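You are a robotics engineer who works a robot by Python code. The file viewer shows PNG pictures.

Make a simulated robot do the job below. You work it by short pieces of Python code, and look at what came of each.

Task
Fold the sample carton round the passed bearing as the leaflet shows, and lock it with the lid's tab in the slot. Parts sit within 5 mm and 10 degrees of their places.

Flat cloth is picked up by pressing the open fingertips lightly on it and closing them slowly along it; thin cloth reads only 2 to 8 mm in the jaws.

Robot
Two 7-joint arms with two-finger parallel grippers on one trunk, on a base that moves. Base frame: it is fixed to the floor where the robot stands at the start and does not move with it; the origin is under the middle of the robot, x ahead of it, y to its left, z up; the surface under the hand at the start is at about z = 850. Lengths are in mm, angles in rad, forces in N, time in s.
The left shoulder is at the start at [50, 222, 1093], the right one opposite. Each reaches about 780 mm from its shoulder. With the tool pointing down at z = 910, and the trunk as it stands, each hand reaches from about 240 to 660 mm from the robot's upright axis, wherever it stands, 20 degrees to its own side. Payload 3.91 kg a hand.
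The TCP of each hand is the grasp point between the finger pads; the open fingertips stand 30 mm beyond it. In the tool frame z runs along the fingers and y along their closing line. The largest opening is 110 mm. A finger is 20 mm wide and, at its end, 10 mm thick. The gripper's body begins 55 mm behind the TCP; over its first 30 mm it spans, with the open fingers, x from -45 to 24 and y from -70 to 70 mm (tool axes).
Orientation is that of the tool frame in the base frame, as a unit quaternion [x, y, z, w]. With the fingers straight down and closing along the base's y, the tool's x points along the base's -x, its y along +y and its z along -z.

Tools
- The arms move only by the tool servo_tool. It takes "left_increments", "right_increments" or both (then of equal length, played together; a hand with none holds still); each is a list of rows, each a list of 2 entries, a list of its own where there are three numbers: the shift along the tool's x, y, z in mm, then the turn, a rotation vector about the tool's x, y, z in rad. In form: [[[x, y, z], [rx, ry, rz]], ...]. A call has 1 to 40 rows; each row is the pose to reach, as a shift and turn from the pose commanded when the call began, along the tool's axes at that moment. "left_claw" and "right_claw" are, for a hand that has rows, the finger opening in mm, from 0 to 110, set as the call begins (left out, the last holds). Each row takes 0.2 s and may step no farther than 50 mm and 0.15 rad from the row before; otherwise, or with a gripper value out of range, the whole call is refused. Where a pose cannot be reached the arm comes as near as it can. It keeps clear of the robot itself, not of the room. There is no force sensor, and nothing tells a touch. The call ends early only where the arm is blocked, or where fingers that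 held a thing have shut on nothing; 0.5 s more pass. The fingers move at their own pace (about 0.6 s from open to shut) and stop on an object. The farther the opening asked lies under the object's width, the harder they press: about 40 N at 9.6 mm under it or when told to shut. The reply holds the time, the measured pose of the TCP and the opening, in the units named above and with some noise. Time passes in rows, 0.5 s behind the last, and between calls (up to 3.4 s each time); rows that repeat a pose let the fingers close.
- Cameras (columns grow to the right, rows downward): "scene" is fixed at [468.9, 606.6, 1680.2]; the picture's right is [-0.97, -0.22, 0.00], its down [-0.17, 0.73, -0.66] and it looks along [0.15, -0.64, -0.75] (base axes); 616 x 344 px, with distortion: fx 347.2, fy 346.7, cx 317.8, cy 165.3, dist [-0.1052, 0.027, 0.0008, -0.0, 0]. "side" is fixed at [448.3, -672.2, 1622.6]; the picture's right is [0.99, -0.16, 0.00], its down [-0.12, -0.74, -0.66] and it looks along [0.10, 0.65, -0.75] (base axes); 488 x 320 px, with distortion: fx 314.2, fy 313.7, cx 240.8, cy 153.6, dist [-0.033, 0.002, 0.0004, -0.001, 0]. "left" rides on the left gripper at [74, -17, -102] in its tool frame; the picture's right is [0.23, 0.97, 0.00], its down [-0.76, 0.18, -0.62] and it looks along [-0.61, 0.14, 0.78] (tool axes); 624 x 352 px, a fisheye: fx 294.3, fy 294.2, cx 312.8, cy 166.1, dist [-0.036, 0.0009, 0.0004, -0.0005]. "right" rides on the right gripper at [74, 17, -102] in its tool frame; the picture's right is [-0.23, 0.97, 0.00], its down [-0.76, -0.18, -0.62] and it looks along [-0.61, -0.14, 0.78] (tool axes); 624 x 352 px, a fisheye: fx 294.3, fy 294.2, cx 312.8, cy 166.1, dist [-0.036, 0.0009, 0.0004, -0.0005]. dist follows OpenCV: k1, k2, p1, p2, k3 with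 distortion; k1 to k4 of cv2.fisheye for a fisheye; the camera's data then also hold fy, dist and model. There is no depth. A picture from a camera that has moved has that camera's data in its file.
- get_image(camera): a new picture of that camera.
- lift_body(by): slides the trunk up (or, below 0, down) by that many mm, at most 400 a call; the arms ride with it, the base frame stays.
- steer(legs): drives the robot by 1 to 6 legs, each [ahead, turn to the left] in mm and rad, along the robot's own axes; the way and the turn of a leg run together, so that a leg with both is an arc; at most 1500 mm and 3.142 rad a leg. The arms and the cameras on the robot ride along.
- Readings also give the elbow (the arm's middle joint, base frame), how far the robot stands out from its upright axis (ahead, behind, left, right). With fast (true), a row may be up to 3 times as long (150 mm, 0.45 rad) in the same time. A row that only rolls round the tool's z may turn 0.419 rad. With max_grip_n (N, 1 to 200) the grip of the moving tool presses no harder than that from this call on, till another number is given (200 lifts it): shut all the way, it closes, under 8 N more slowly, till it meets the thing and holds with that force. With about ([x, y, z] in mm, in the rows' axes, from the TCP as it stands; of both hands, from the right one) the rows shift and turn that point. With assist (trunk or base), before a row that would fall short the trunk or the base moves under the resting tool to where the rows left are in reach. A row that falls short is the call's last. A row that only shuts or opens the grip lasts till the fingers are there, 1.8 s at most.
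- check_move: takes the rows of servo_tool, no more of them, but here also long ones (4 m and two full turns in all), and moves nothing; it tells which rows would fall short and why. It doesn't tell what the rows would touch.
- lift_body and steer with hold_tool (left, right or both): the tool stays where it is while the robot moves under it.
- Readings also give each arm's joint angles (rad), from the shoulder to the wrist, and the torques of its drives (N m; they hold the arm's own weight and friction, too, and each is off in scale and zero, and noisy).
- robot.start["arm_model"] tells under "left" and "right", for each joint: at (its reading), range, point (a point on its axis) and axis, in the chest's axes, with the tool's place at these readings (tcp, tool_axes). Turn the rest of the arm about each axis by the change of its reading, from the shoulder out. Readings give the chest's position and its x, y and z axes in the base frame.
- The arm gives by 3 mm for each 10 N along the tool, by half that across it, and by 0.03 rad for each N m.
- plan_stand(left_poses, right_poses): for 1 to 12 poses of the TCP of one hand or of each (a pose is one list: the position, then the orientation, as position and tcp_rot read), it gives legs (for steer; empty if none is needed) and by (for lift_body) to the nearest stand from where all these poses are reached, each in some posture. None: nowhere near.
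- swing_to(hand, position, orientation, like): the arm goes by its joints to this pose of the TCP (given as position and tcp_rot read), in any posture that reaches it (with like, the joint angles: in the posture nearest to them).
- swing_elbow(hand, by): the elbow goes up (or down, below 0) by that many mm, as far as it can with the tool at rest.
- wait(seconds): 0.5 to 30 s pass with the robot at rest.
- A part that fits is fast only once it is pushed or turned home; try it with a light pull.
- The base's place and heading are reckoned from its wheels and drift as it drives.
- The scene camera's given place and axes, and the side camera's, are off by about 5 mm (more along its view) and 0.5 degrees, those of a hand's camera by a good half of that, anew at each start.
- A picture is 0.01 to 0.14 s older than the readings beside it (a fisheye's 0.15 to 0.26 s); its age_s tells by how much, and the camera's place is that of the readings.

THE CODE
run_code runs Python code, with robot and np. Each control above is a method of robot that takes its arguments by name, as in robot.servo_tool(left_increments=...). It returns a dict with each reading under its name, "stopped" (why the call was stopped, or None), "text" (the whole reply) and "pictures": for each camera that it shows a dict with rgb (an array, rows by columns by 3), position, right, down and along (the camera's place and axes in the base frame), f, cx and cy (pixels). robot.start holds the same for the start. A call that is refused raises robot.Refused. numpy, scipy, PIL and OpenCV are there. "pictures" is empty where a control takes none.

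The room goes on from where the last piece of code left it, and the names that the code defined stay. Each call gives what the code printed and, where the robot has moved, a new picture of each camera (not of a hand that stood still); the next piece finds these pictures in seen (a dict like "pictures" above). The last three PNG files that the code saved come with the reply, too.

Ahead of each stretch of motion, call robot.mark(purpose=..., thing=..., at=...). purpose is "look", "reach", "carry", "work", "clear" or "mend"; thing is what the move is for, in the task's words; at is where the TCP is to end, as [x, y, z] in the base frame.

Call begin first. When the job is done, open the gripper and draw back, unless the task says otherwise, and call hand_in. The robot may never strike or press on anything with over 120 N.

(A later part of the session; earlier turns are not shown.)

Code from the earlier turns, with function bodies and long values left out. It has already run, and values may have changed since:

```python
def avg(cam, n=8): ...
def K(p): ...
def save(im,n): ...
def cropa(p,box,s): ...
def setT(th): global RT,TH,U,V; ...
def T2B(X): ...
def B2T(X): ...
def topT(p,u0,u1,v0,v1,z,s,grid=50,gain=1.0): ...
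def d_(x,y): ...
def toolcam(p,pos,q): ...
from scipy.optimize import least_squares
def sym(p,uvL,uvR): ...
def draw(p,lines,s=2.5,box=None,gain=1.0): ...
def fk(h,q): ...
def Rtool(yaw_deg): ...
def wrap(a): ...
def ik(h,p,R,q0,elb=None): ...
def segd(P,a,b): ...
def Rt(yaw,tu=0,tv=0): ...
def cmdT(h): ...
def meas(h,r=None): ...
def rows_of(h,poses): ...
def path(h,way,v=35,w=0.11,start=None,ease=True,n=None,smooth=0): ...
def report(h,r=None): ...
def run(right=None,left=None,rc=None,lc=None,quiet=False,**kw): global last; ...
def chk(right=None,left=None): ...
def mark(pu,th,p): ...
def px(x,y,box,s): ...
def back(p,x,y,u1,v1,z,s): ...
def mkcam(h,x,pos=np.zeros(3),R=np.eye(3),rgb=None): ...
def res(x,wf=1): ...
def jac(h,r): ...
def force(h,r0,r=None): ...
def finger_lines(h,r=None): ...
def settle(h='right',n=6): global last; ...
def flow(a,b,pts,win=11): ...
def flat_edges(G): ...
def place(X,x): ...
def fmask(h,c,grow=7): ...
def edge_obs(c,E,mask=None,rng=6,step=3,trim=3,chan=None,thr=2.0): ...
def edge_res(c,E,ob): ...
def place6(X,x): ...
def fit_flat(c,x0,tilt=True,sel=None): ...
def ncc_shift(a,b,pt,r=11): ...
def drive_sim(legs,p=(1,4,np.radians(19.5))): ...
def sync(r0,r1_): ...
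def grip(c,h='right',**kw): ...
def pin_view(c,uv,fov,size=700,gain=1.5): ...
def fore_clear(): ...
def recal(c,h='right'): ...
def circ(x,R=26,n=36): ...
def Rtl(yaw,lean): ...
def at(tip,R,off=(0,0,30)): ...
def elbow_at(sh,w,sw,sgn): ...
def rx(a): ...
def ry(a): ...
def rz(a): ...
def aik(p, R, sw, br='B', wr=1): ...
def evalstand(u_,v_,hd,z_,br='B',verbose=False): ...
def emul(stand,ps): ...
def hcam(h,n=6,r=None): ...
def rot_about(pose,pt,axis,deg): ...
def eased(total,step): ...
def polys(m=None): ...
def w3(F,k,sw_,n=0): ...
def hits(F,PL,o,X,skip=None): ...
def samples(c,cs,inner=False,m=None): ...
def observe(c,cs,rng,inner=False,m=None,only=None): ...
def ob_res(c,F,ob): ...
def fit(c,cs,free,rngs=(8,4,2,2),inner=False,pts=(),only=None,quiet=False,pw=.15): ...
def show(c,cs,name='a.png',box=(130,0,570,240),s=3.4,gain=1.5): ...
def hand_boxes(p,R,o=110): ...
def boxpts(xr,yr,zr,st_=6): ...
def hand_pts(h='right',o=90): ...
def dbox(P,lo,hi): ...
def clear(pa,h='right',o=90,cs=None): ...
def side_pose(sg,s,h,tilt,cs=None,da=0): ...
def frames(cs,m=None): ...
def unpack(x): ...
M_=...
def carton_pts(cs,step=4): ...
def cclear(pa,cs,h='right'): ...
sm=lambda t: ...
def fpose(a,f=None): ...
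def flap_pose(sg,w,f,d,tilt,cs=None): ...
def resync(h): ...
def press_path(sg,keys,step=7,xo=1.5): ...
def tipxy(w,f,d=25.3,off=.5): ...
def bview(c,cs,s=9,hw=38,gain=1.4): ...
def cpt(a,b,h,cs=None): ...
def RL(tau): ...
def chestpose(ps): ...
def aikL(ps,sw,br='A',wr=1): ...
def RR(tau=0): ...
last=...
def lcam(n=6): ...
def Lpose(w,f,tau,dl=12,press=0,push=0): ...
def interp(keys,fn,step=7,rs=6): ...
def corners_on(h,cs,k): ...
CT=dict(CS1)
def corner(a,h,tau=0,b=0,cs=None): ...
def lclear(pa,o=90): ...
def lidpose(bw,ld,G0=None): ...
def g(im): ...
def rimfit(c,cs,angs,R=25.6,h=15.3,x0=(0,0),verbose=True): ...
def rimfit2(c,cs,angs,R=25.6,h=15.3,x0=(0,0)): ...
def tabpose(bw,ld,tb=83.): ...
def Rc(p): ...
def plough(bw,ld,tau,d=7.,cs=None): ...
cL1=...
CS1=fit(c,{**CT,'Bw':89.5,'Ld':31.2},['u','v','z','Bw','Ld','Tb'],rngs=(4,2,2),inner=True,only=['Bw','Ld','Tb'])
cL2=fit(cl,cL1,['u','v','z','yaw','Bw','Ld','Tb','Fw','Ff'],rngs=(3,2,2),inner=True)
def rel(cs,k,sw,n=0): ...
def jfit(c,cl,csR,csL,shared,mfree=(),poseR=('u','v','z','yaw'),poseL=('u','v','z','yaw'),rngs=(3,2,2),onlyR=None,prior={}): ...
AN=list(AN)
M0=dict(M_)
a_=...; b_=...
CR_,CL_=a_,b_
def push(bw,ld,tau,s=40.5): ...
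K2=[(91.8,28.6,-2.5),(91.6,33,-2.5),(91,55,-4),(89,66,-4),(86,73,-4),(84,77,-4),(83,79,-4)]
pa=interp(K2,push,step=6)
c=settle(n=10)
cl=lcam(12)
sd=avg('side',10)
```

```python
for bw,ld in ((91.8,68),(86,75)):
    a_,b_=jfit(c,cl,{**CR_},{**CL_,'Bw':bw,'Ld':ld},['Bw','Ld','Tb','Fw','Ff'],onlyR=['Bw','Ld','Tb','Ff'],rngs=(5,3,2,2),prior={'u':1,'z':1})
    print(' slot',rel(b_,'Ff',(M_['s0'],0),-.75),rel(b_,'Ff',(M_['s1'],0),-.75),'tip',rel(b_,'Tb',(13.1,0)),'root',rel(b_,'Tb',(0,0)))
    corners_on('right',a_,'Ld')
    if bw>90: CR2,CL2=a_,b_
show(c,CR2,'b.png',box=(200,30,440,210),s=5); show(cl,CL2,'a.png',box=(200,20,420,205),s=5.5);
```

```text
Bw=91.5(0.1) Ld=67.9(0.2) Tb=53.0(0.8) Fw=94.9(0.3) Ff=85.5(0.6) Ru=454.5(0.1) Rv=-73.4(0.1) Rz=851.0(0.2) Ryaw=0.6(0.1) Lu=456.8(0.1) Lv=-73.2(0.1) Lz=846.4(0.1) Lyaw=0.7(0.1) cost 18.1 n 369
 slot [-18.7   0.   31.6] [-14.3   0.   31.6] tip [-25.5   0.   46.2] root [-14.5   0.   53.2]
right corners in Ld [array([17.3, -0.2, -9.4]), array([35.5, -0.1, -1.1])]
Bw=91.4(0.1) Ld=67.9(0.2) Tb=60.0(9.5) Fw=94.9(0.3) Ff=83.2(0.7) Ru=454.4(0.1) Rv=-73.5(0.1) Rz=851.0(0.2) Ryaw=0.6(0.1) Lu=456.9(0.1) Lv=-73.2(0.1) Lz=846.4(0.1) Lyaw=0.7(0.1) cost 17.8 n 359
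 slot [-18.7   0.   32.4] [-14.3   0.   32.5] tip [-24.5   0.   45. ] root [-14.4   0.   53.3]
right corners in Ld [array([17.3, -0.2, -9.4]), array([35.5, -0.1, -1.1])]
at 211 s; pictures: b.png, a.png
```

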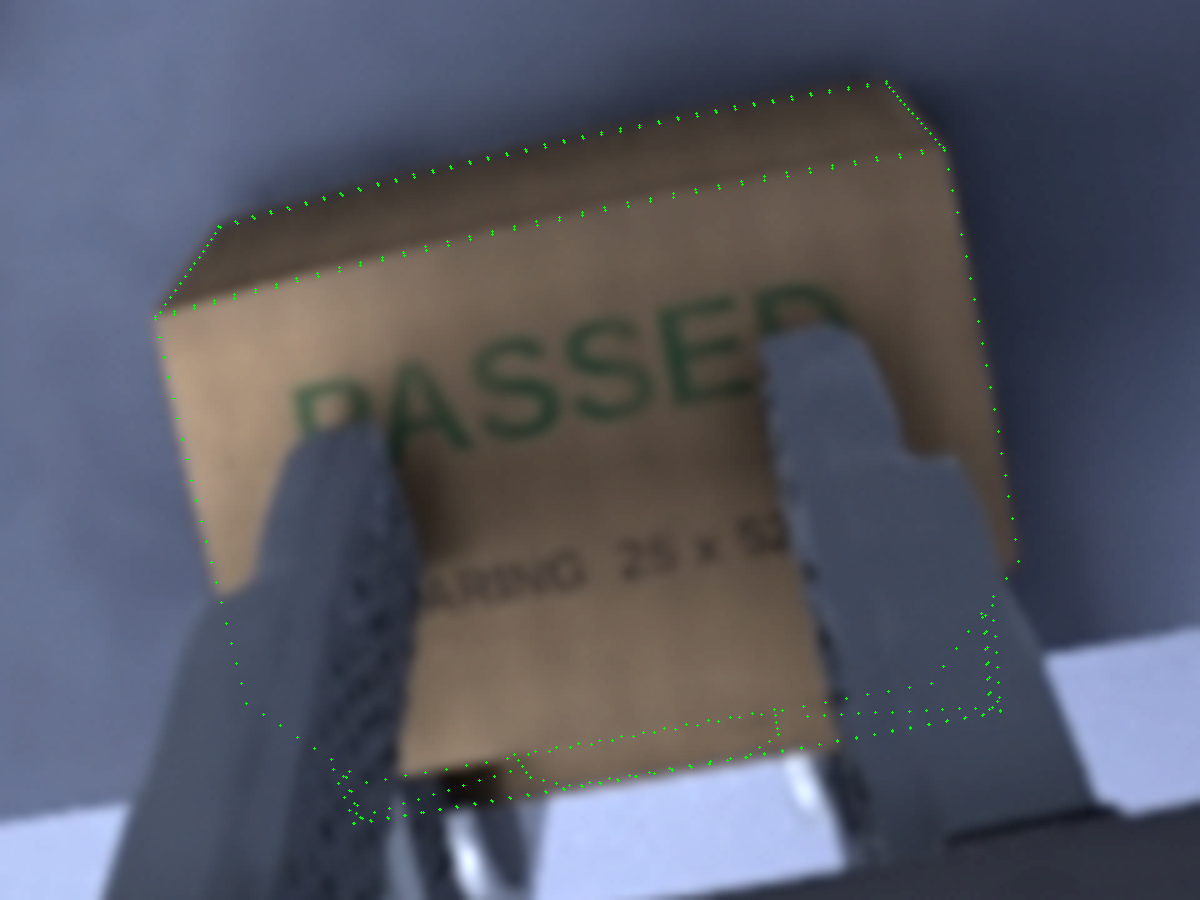

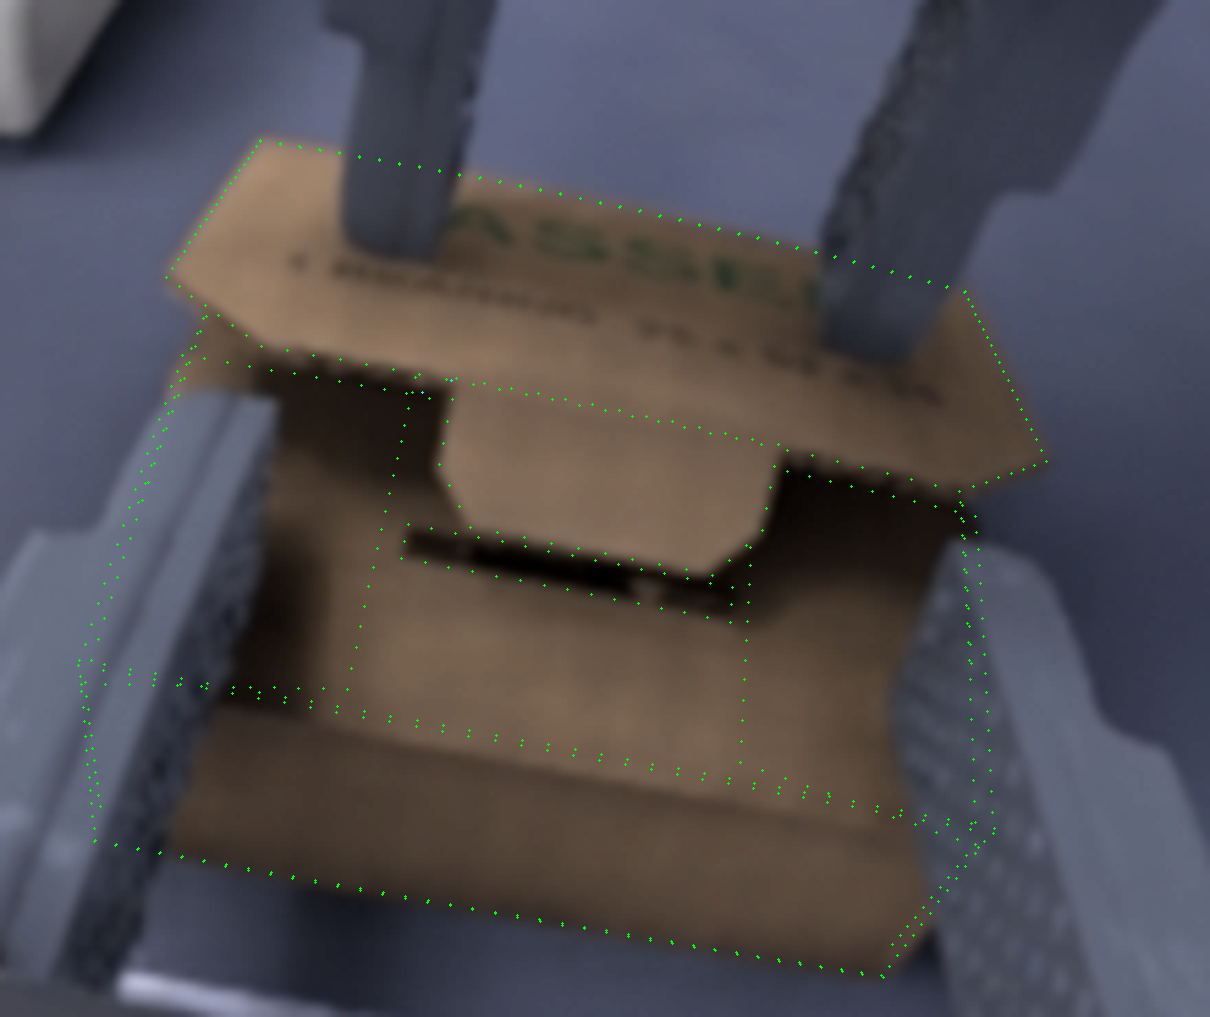

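```python
CR2['Tb']=CL2['Tb']=75.
def push(bw,ld,tau,s=35.5,n=-1.1,cs=None): return at(w3(frames({**(cs or CR2),'Bw':bw,'Ld':ld}),'Ld',(s,0),n),RR(tau),(-10,0,30))
K3=[(91.5,71,-4),(91,75.5,-4),(88,79.3,-4),(84.5,83,-4),(81.5,85.8,-4),(80.5,86.7,-4)]
for k in K3: print(k,rel({**CL2,'Bw':k[0],'Ld':k[1]},'Tb',(13.1,0)),(push(*k)[0]-cmdT('right')[0]).round(1))
pa=[push(*k) for k in K3]
mark('work',"the lid's tab",pa[-1][0])
run(right=pa)
c=settle(n=10); cl=lcam(12)
for bw,ld in ((91.5,74),(81,86)):
    a_,b_=jfit(c,cl,{**CR2},{**CL2,'Bw':bw,'Ld':ld},['Bw','Ld','Fw','Ff'],onlyR=['Bw','Ld'],rngs=(5,3,2,2),prior={'u':1,'z':1})
    print(' slot',rel(b_,'Ff',(M_['s0'],0),-.75),rel(b_,'Ff',(M_['s1'],0),-.75),'tip',rel(b_,'Tb',(13.1,0)),'root',rel(b_,'Tb',(0,0)))
    corners_on('right',a_,'Ld')
    if bw>90: CR3,CL3=a_,b_
save(g(cropa(c,(200,30,440,210),5)),'b.png')
save(g(cropa(cl,(200,20,420,205),5.5)),'a.png')
```

```text
(91.5, 71, -4) [-22.4  -0.   39.3] [-0.7  0.1 -1.8]
(91, 75.5, -4) [-22.4   0.   35. ] [-1.1  0.1 -4.2]
(88, 79.3, -4) [-20.7   0.   34.1] [ 0.5  0.1 -4.7]
(84.5, 83, -4) [-18.7  -0.   33.7] [ 2.5  0.1 -4.9]
(81.5, 85.8, -4) [-16.9   0.   33.7] [ 4.3  0.2 -5. ]
(80.5, 86.7, -4) [-16.3  -0.   33.7] [ 4.9  0.2 -5. ]
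right t 212.5 pos [475.91 -74.62 922.7 ] err [ 2.04 -1.24 -0.1 ] rot err deg [-0.13  0.06  0.1 ] open 39.1 stopped None
   q [1.501, 0.562, -1.876, 1.766, -1.773, 1.236, 1.41] tau [12.56, -0.21, 5.88, -0.51, -0.05, -0.08, -0.02] elbow [ 394.67 -339.21 1207.  ] chest [18.3, -36.2, 1230.4]
Bw=87.9(0.1) Ld=77.4(0.2) Fw=90.7(2.0) Ff=81.2(2.9) Ru=454.9(0.1) Rv=-73.3(0.1) Rz=850.6(0.2) Ryaw=0.6(0.1) Lu=457.0(0.1) Lv=-73.2(0.1) Lz=846.2(0.1) Lyaw=0.6(0.1) cost 9.4 n 302
 slot [-21.3   0.   34.6] [-17.    0.   35.2] tip [-20.6  -0.   36.2] root [-14.1  -0.   47.6]
right corners in Ld [array([12.8, -0.3, -7.3]), array([31.8, -0.2, -0.9])]
Bw=88.0(0.1) Ld=77.5(0.2) Fw=145.0(17.7) Ff=85.5(16.7) Ru=454.9(0.1) Rv=-73.3(0.1) Rz=850.6(0.2) Ryaw=0.6(0.1) Lu=456.8(0.1) Lv=-73.2(0.1) Lz=846.3(0.1) Lyaw=0.6(0.1) cost 10.8 n 307
 slot [-2.   0.   3.5] [0.8 0.  0.1] tip [-20.6   0.   36. ] root [-14.2   0.   47.4]
right corners in Ld [array([12.8, -0.3, -7.3]), array([31.7, -0.2, -0.9])]
at 213 s; pictures: scene, right, side, b.png, a.png
```

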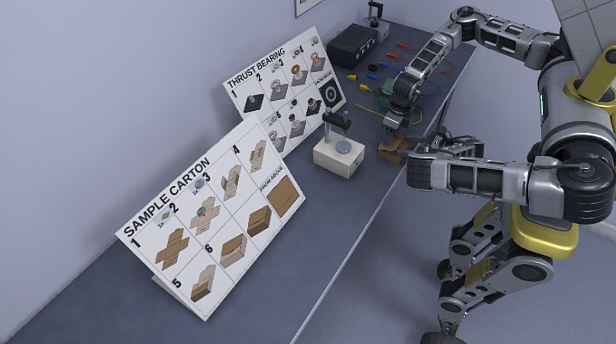

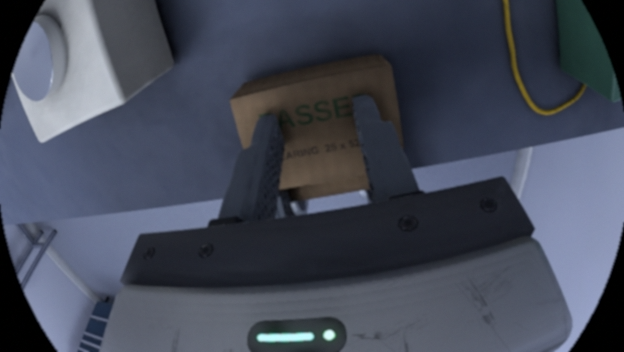

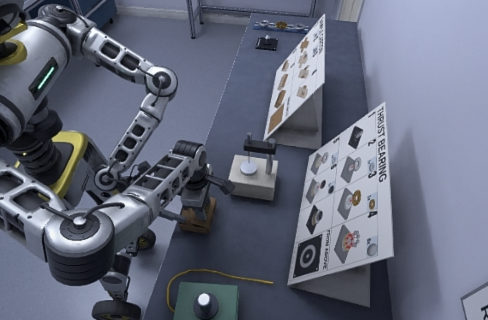

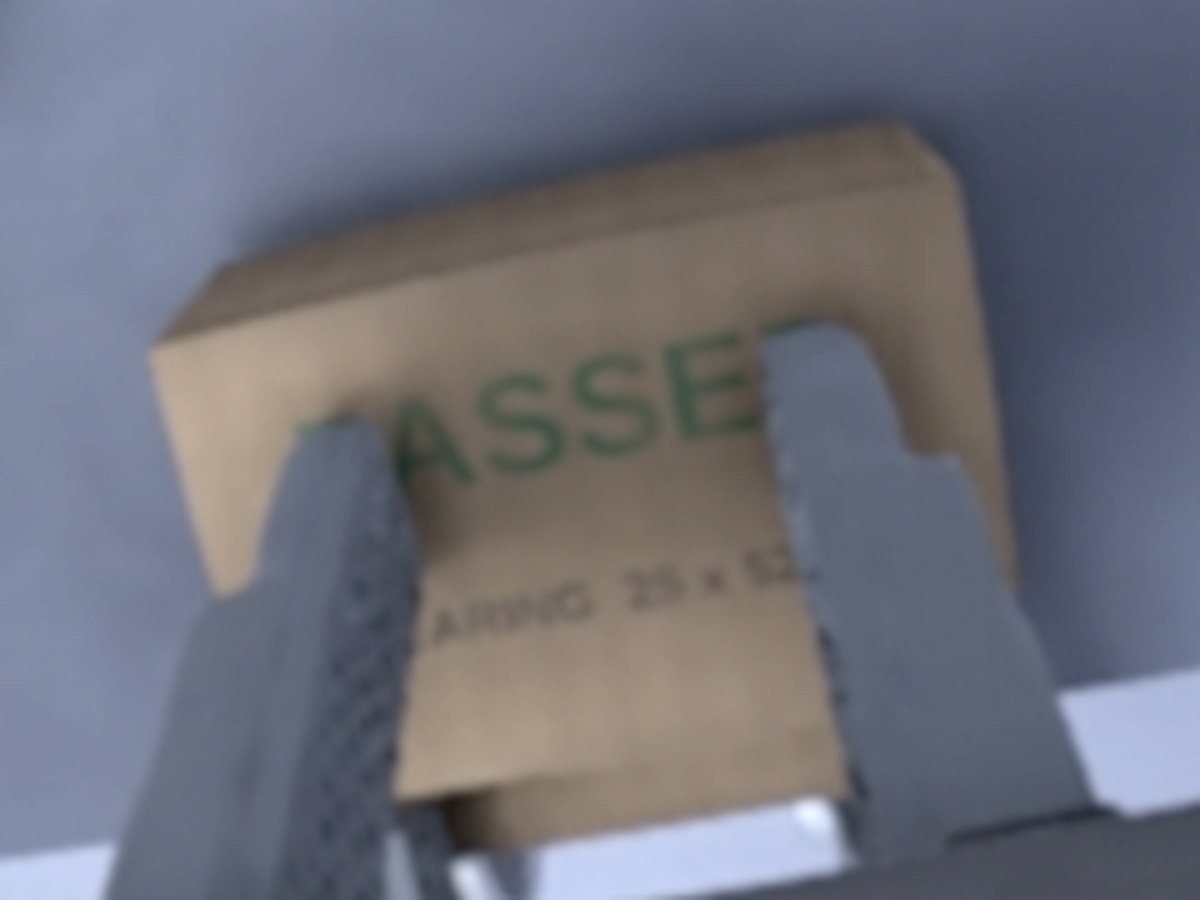

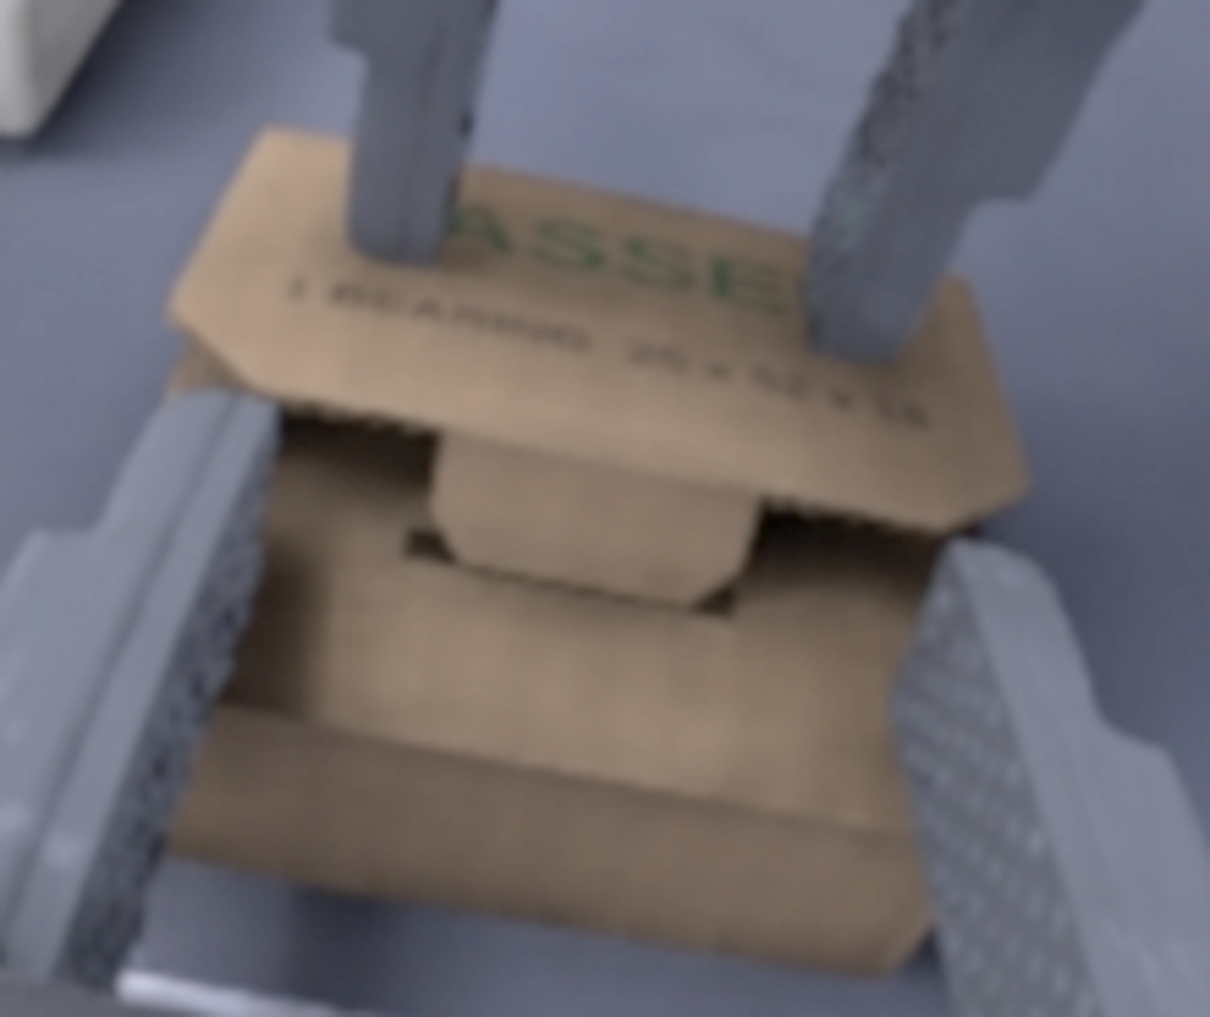

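```python
for q in (CR3,CL3): q.update(Fw=94.9,Ff=85.5)
K4=[(86,80.8,-4),(83,84.3,-4),(80.5,86.8,-4),(79.5,87.8,-4)]
pa=[push(*k,s=31.8,n=-0.9,cs=CR3) for k in K4]
for k,p_ in zip(K4,pa): print(k,rel({**CL3,'Bw':k[0],'Ld':k[1]},'Tb',(13.1,0)),(p_[0]-cmdT('right')[0]).round(1))
mark('work',"the lid's tab",pa[-1][0])
run(right=pa)
def look(bw,ld,a0,b0):
    global c,cl
    c=settle(n=10); cl=lcam(12)
    a_,b_=jfit(c,cl,a0,{**b0,'Bw':bw,'Ld':ld},['Bw','Ld'],onlyR=['Bw','Ld'],rngs=(5,3,2,2),prior={'u':1,'z':1})
    print(' slot',rel(b_,'Ff',(M_['s0'],0),-.75),rel(b_,'Ff',(M_['s1'],0),-.75),'tip',rel(b_,'Tb',(13.1,0)),'root',rel(b_,'Tb',(0,0)))
    corners_on('right',a_,'Ld')
    save(g(cropa(c,(200,30,440,210),5)),'b.png')
    save(g(cropa(cl,(200,20,420,205),5.5)),'a.png')
    show(cl,b_,'c.png',box=(255,75,365,150),s=11)
    return a_,b_
CR4,CL4=look(82,85,CR3,CL3)
```

```text
(86, 80.8, -4) [-19.5   0.   34.6] [ 0.9  0.2 -0.8]
(83, 84.3, -4) [-17.8   0.   33.8] [ 2.6  0.2 -1.3]
(80.5, 86.8, -4) [-16.3   0.   33.6] [ 4.   0.2 -1.5]
(79.5, 87.8, -4) [-15.8  -0.   33.5] [ 4.6  0.2 -1.6]
right t 214.2 pos [480.37 -73.14 921.2 ] err [ 1.92  0.02 -0.02] rot err deg [-0.13  0.06  0.22] open 39.1 stopped None
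   q [1.496, 0.557, -1.874, 1.747, -1.772, 1.232, 1.396] tau [12.46, 0.1, 5.67, -0.82, -0.04, 0.02, -0.07] elbow [ 397.8  -337.57 1207.  ] chest [18.3, -36.2, 1230.4]
Bw=81.3(0.1) Ld=86.3(0.2) Ru=455.1(0.1) Rv=-73.4(0.1) Rz=850.6(0.2) Ryaw=0.8(0.1) Lu=456.9(0.1) Lv=-73.2(0.1) Lz=846.2(0.1) Lyaw=0.6(0.1) cost 10.5 n 315
 slot [-18.7   0.   31.6] [-14.3   0.   31.6] tip [-16.8  -0.   33.3] root [-10.8  -0.   44.9]
right corners in Ld [array([11.7, -0.1, -6.8]), array([30.9,  0.1, -1.2])]
at 215 s; pictures: scene, right, side, b.png, a.png, c.png
```

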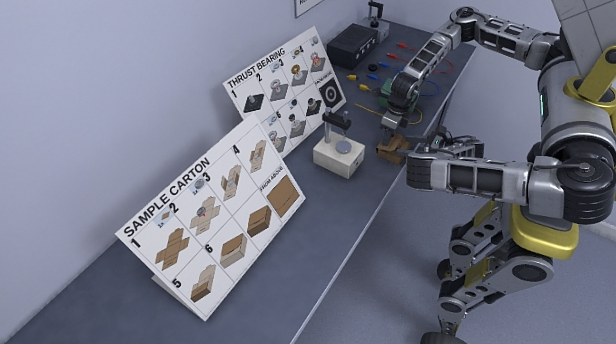

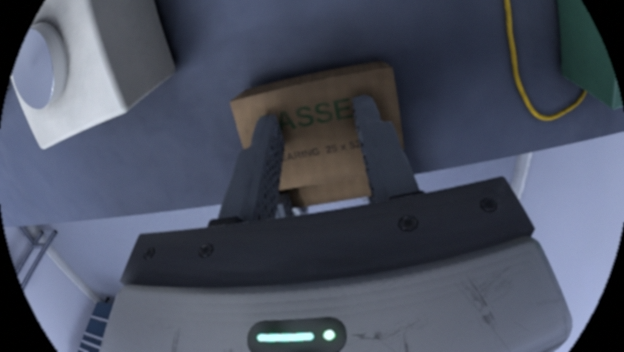

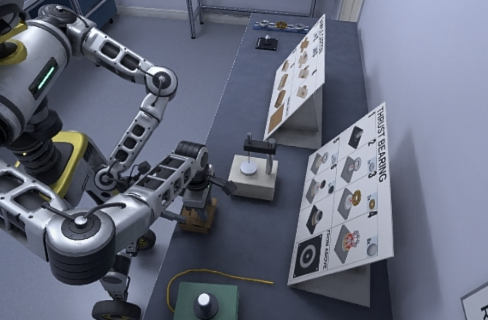

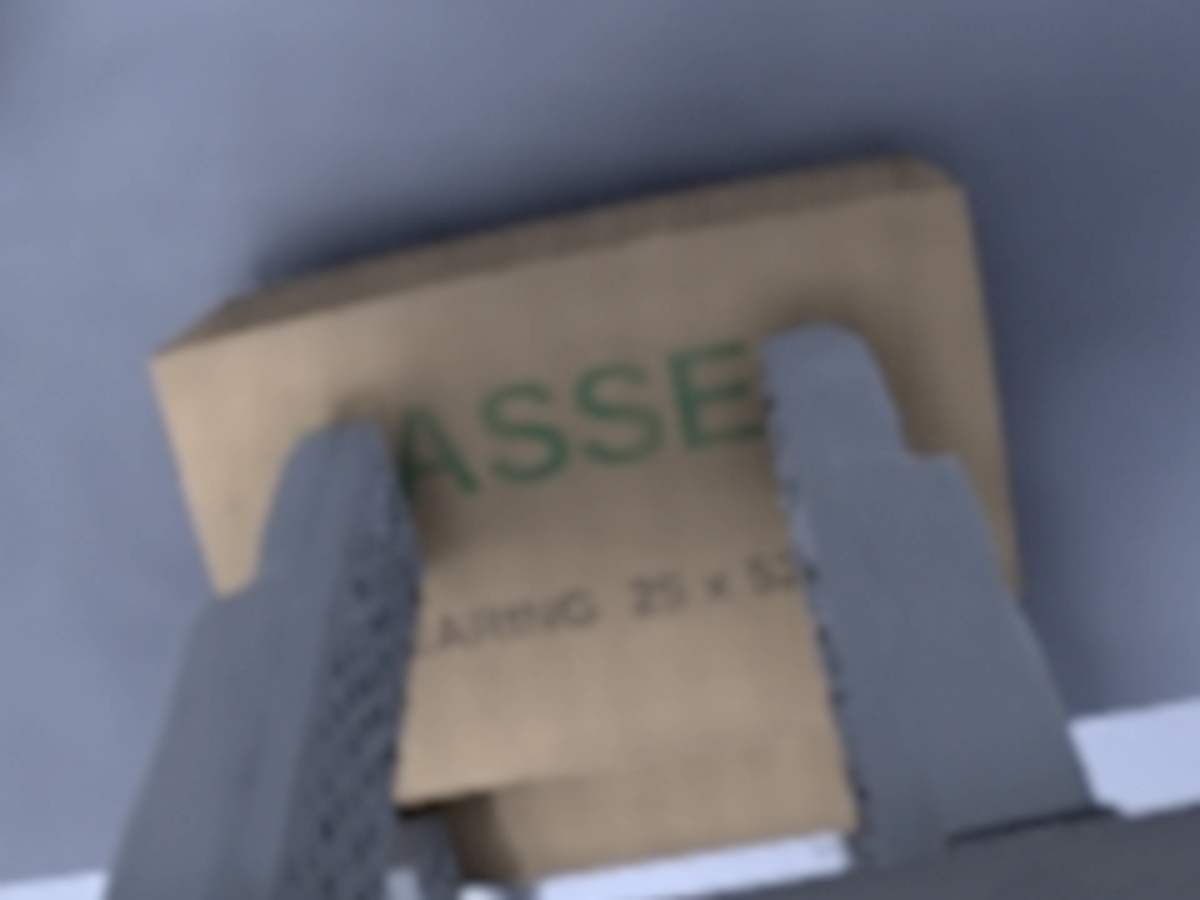

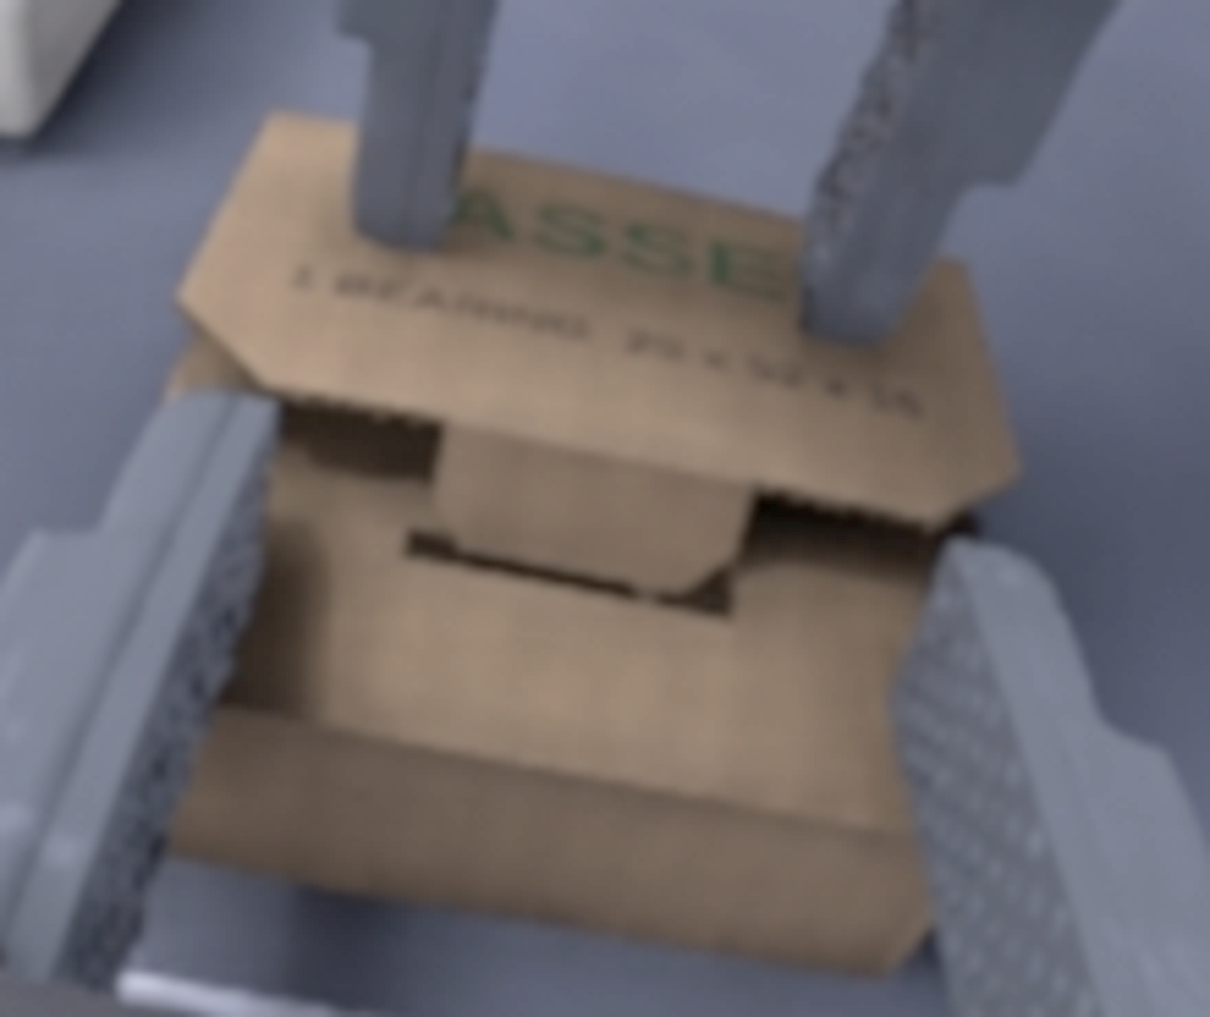

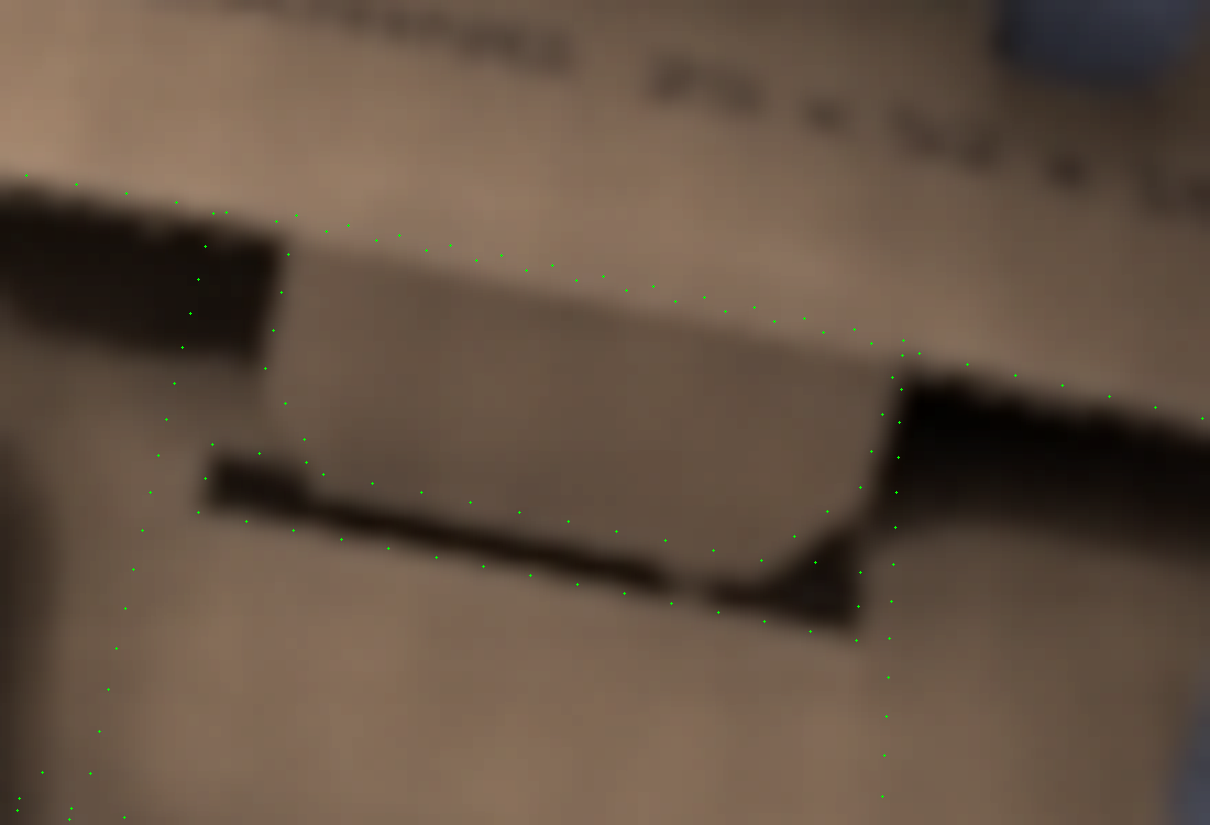

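```python
K5=[(81,88.3,-4),(81,90.3,-4),(82.3,90.7,-4)]
pa=[push(*k,s=30.9,n=-1.2,cs=CR4) for k in K5]
for k,p_ in zip(K5,pa): print(k,rel({**CL4,'Bw':k[0],'Ld':k[1]},'Tb',(13.1,0)),(p_[0]-cmdT('right')[0]).round(1))
mark('work',"the lid's tab",pa[-1][0])
run(right=pa)
CR5,CL5=look(82.5,90.5,CR4,CL4)
```

```text
(81, 88.3, -4) [-16.6  -0.   31.5] [-0.  -0.1 -0.8]
(81, 90.3, -4) [-16.6   0.   29.3] [-0.2 -0.1 -1.9]
(82.3, 90.7, -4) [-17.2  -0.   27.6] [-1.1 -0.1 -2.7]
right t 215.8 pos [478.23 -73.69 918.6 ] err [ 0.93 -0.44  0.06] rot err deg [-0.13  0.06  0.1 ] open 39.3 stopped None
   q [1.491, 0.557, -1.876, 1.749, -1.777, 1.229, 1.4] tau [12.32, 0.58, 5.66, 0.04, -0.11, -0.1, 0.03] elbow [ 396.34 -337.35 1204.1 ] chest [18.4, -36.3, 1230.4]
Bw=83.2(0.1) Ld=89.6(0.2) Ru=455.1(0.1) Rv=-72.9(0.1) Rz=850.5(0.3) Ryaw=0.7(0.1) Lu=456.8(0.1) Lv=-73.2(0.1) Lz=846.5(0.1) Lyaw=0.7(0.1) cost 9.0 n 285
 slot [-18.7   0.   31.6] [-14.3  -0.   31.6] tip [-17.7   0.   27.9] root [-12.8   0.   40. ]
right corners in Ld [array([10.8, -0.6, -5.1]), array([30.4, -0.5, -1.2])]
at 216 s; pictures: scene, side, b.png, a.png, c.png
```

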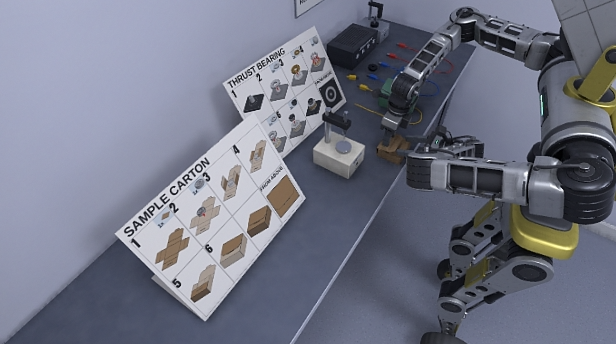

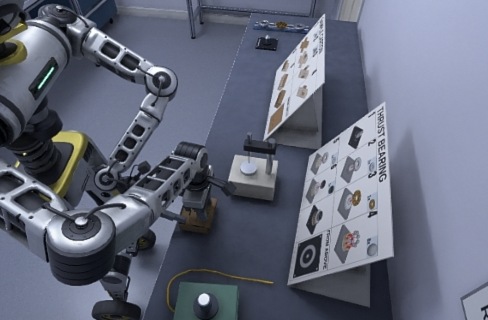

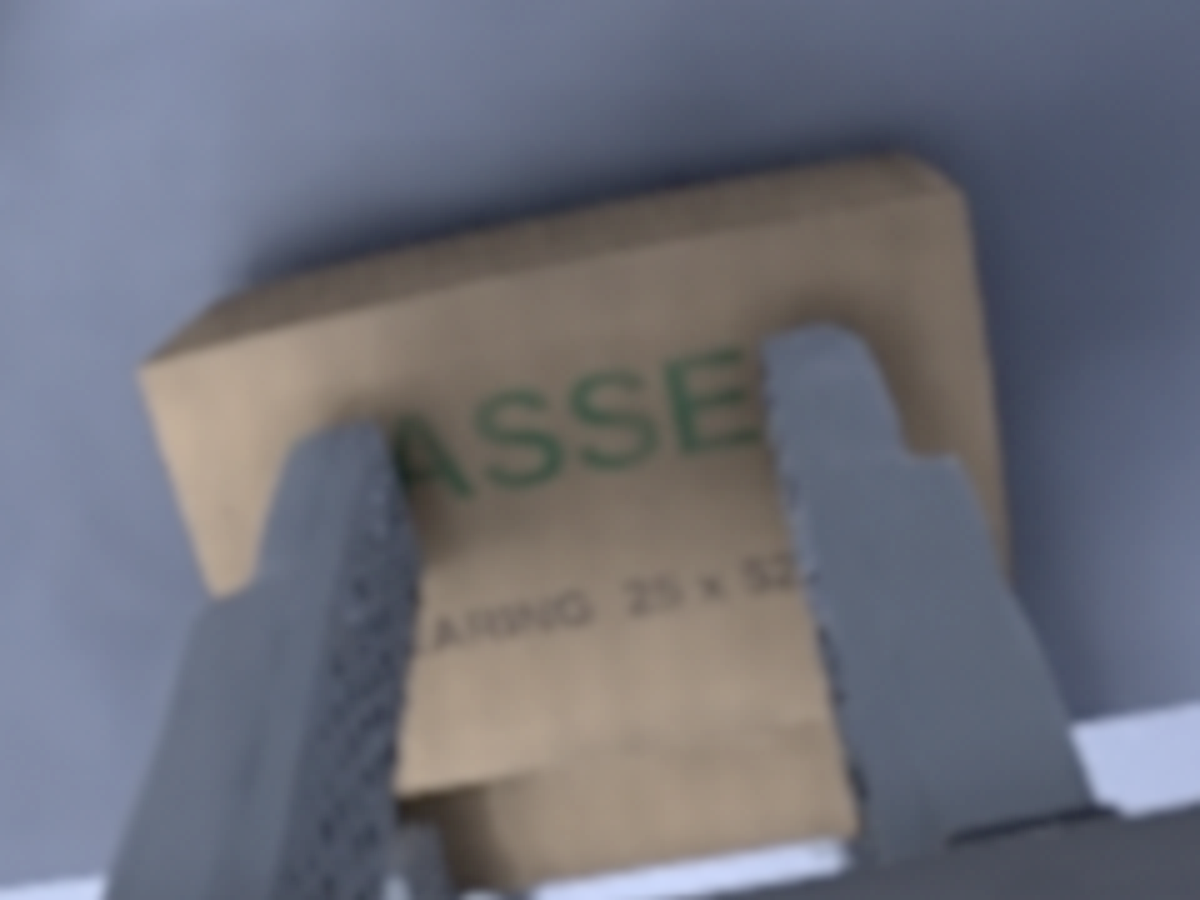

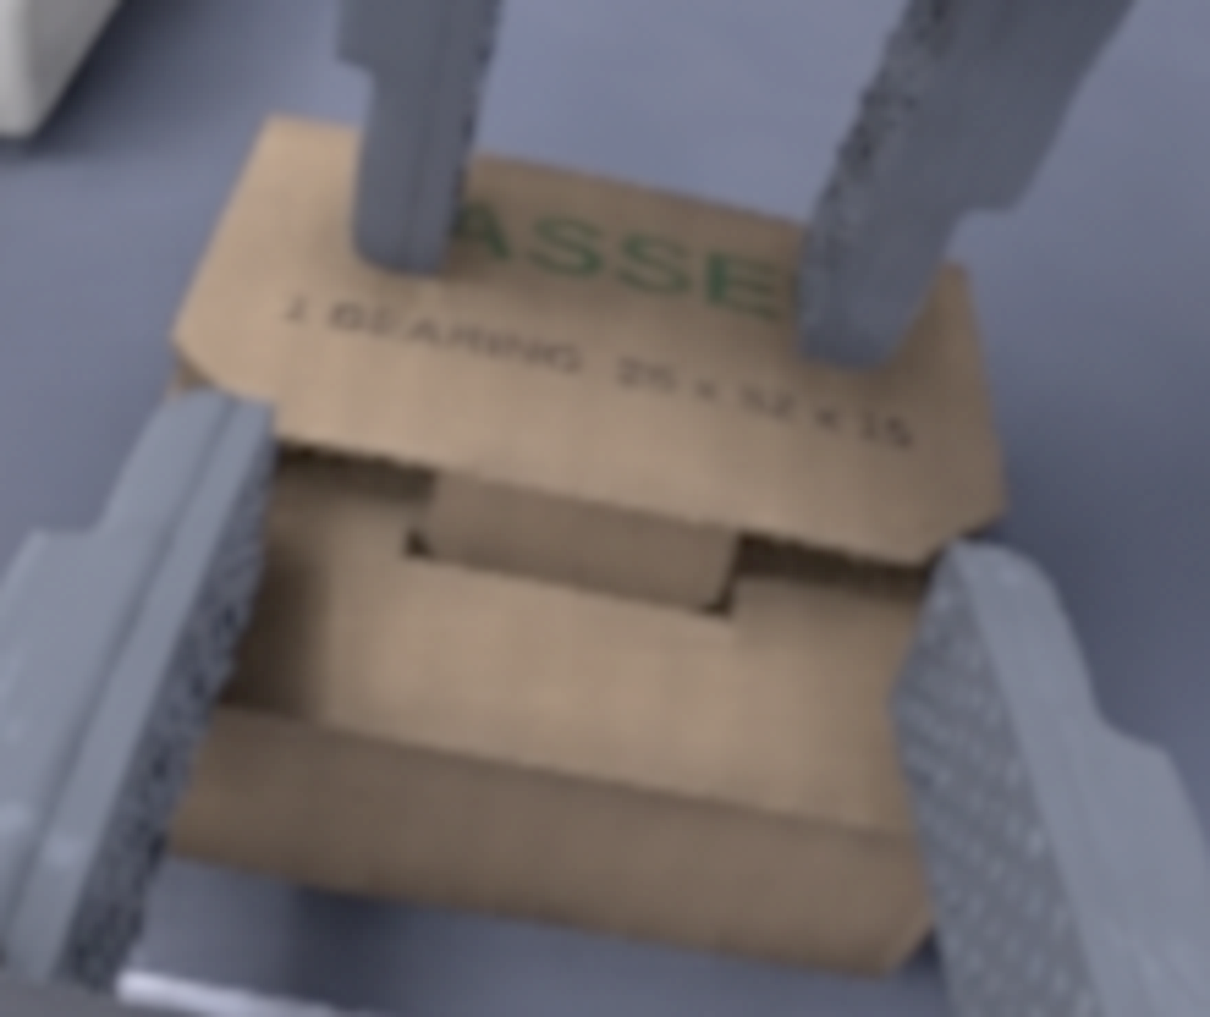

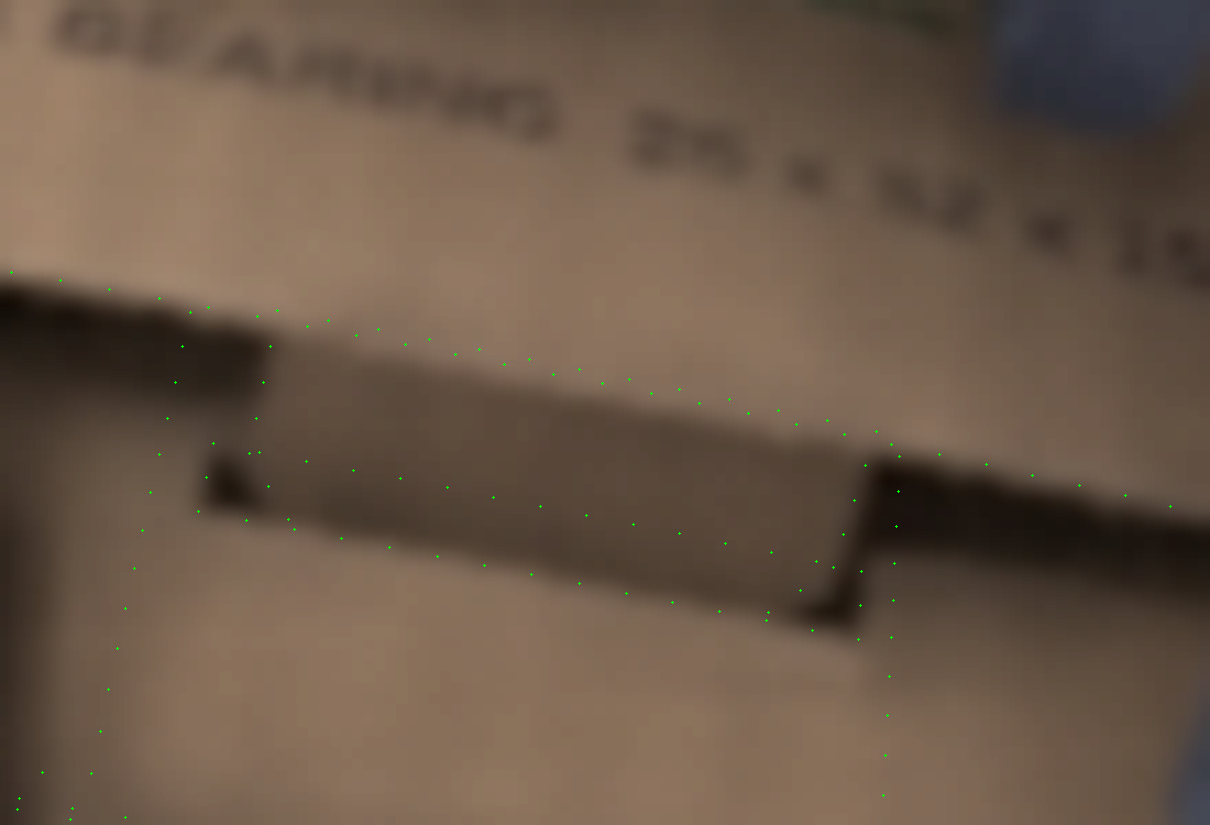

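```python
K6=[(85,89.8,30.6,-1.2),(87.5,89.5,32.5,-1.2),(89.5,88.7,37,-1.2),(90,88.8,43,-1.2),(90,89.3,48.5,-1.2),(90,90,51.5,-1.1),(90,90.5,52,0.2),(90,90.5,52,1.6)]
pa=[push(k[0],k[1],-4,s=k[2],n=k[3],cs=CR5) for k in K6]
lclear(pa,39)
r_before=last
mark('work',"the lid's tab",pa[-1][0])
run(right=pa); print(last['chest axes'],force('right',r_before))
CR6,CL6=look(90,90.5,{**CR5,'z':CR5['z']-2},CL5)
report('left')
```

```text
to left hand 5.5
right t 218.3 pos [454.23 -72.43 915.1 ] err [2.82 0.66 3.33] rot err deg [-0.07 -0.28  0.22] open 39.1 stopped None
   q [1.48, 0.572, -1.888, 1.841, -1.827, 1.232, 1.489] tau [9.29, -0.11, 3.48, 0.85, 0.47, -0.02, 0.1] elbow [ 395.76 -341.69 1200.1 ] chest [18.3, -36.2, 1230.4]
[[0.9841, -0.1774, 0.0009], [0.1774, 0.9841, -0.0003], [-0.0008, 0.0004, 1.0]] [ 2.88 -0.14  6.64]
Bw=92.0(0.1) Ld=87.9(0.5) Ru=453.2(0.1) Rv=-73.5(0.1) Rz=847.9(0.2) Ryaw=0.7(0.1) Lu=456.8(0.1) Lv=-73.2(0.1) Lz=846.4(0.2) Lyaw=0.7(0.1) cost 4.6 n 257
 slot [-18.7  -0.   31.6] [-14.3  -0.   31.6] tip [-21.8  -0.   20.5] root [-18.3  -0.   33.1]
right corners in Ld [array([29. ,  0.5, -1.9]), array([49. ,  0.6, -0.5])]
left t 218.8 pos [407.64 -74.18 903.8 ] err [0.9  0.74 4.  ] rot err deg [-0.02 -0.78  0.05] open 61.9 stopped None
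   q [1.124, -0.168, -2.154, 1.686, -0.03, -1.735, -1.059] tau [5.46, -2.19, 1.88, 2.09, 1.06, 0.69, -0.02] elbow [ 314.26  175.15 1094.7 ] chest [18.3, -36.2, 1230.4]
at 219 s; pictures: scene, right, side, b.png, a.png, c.png
```

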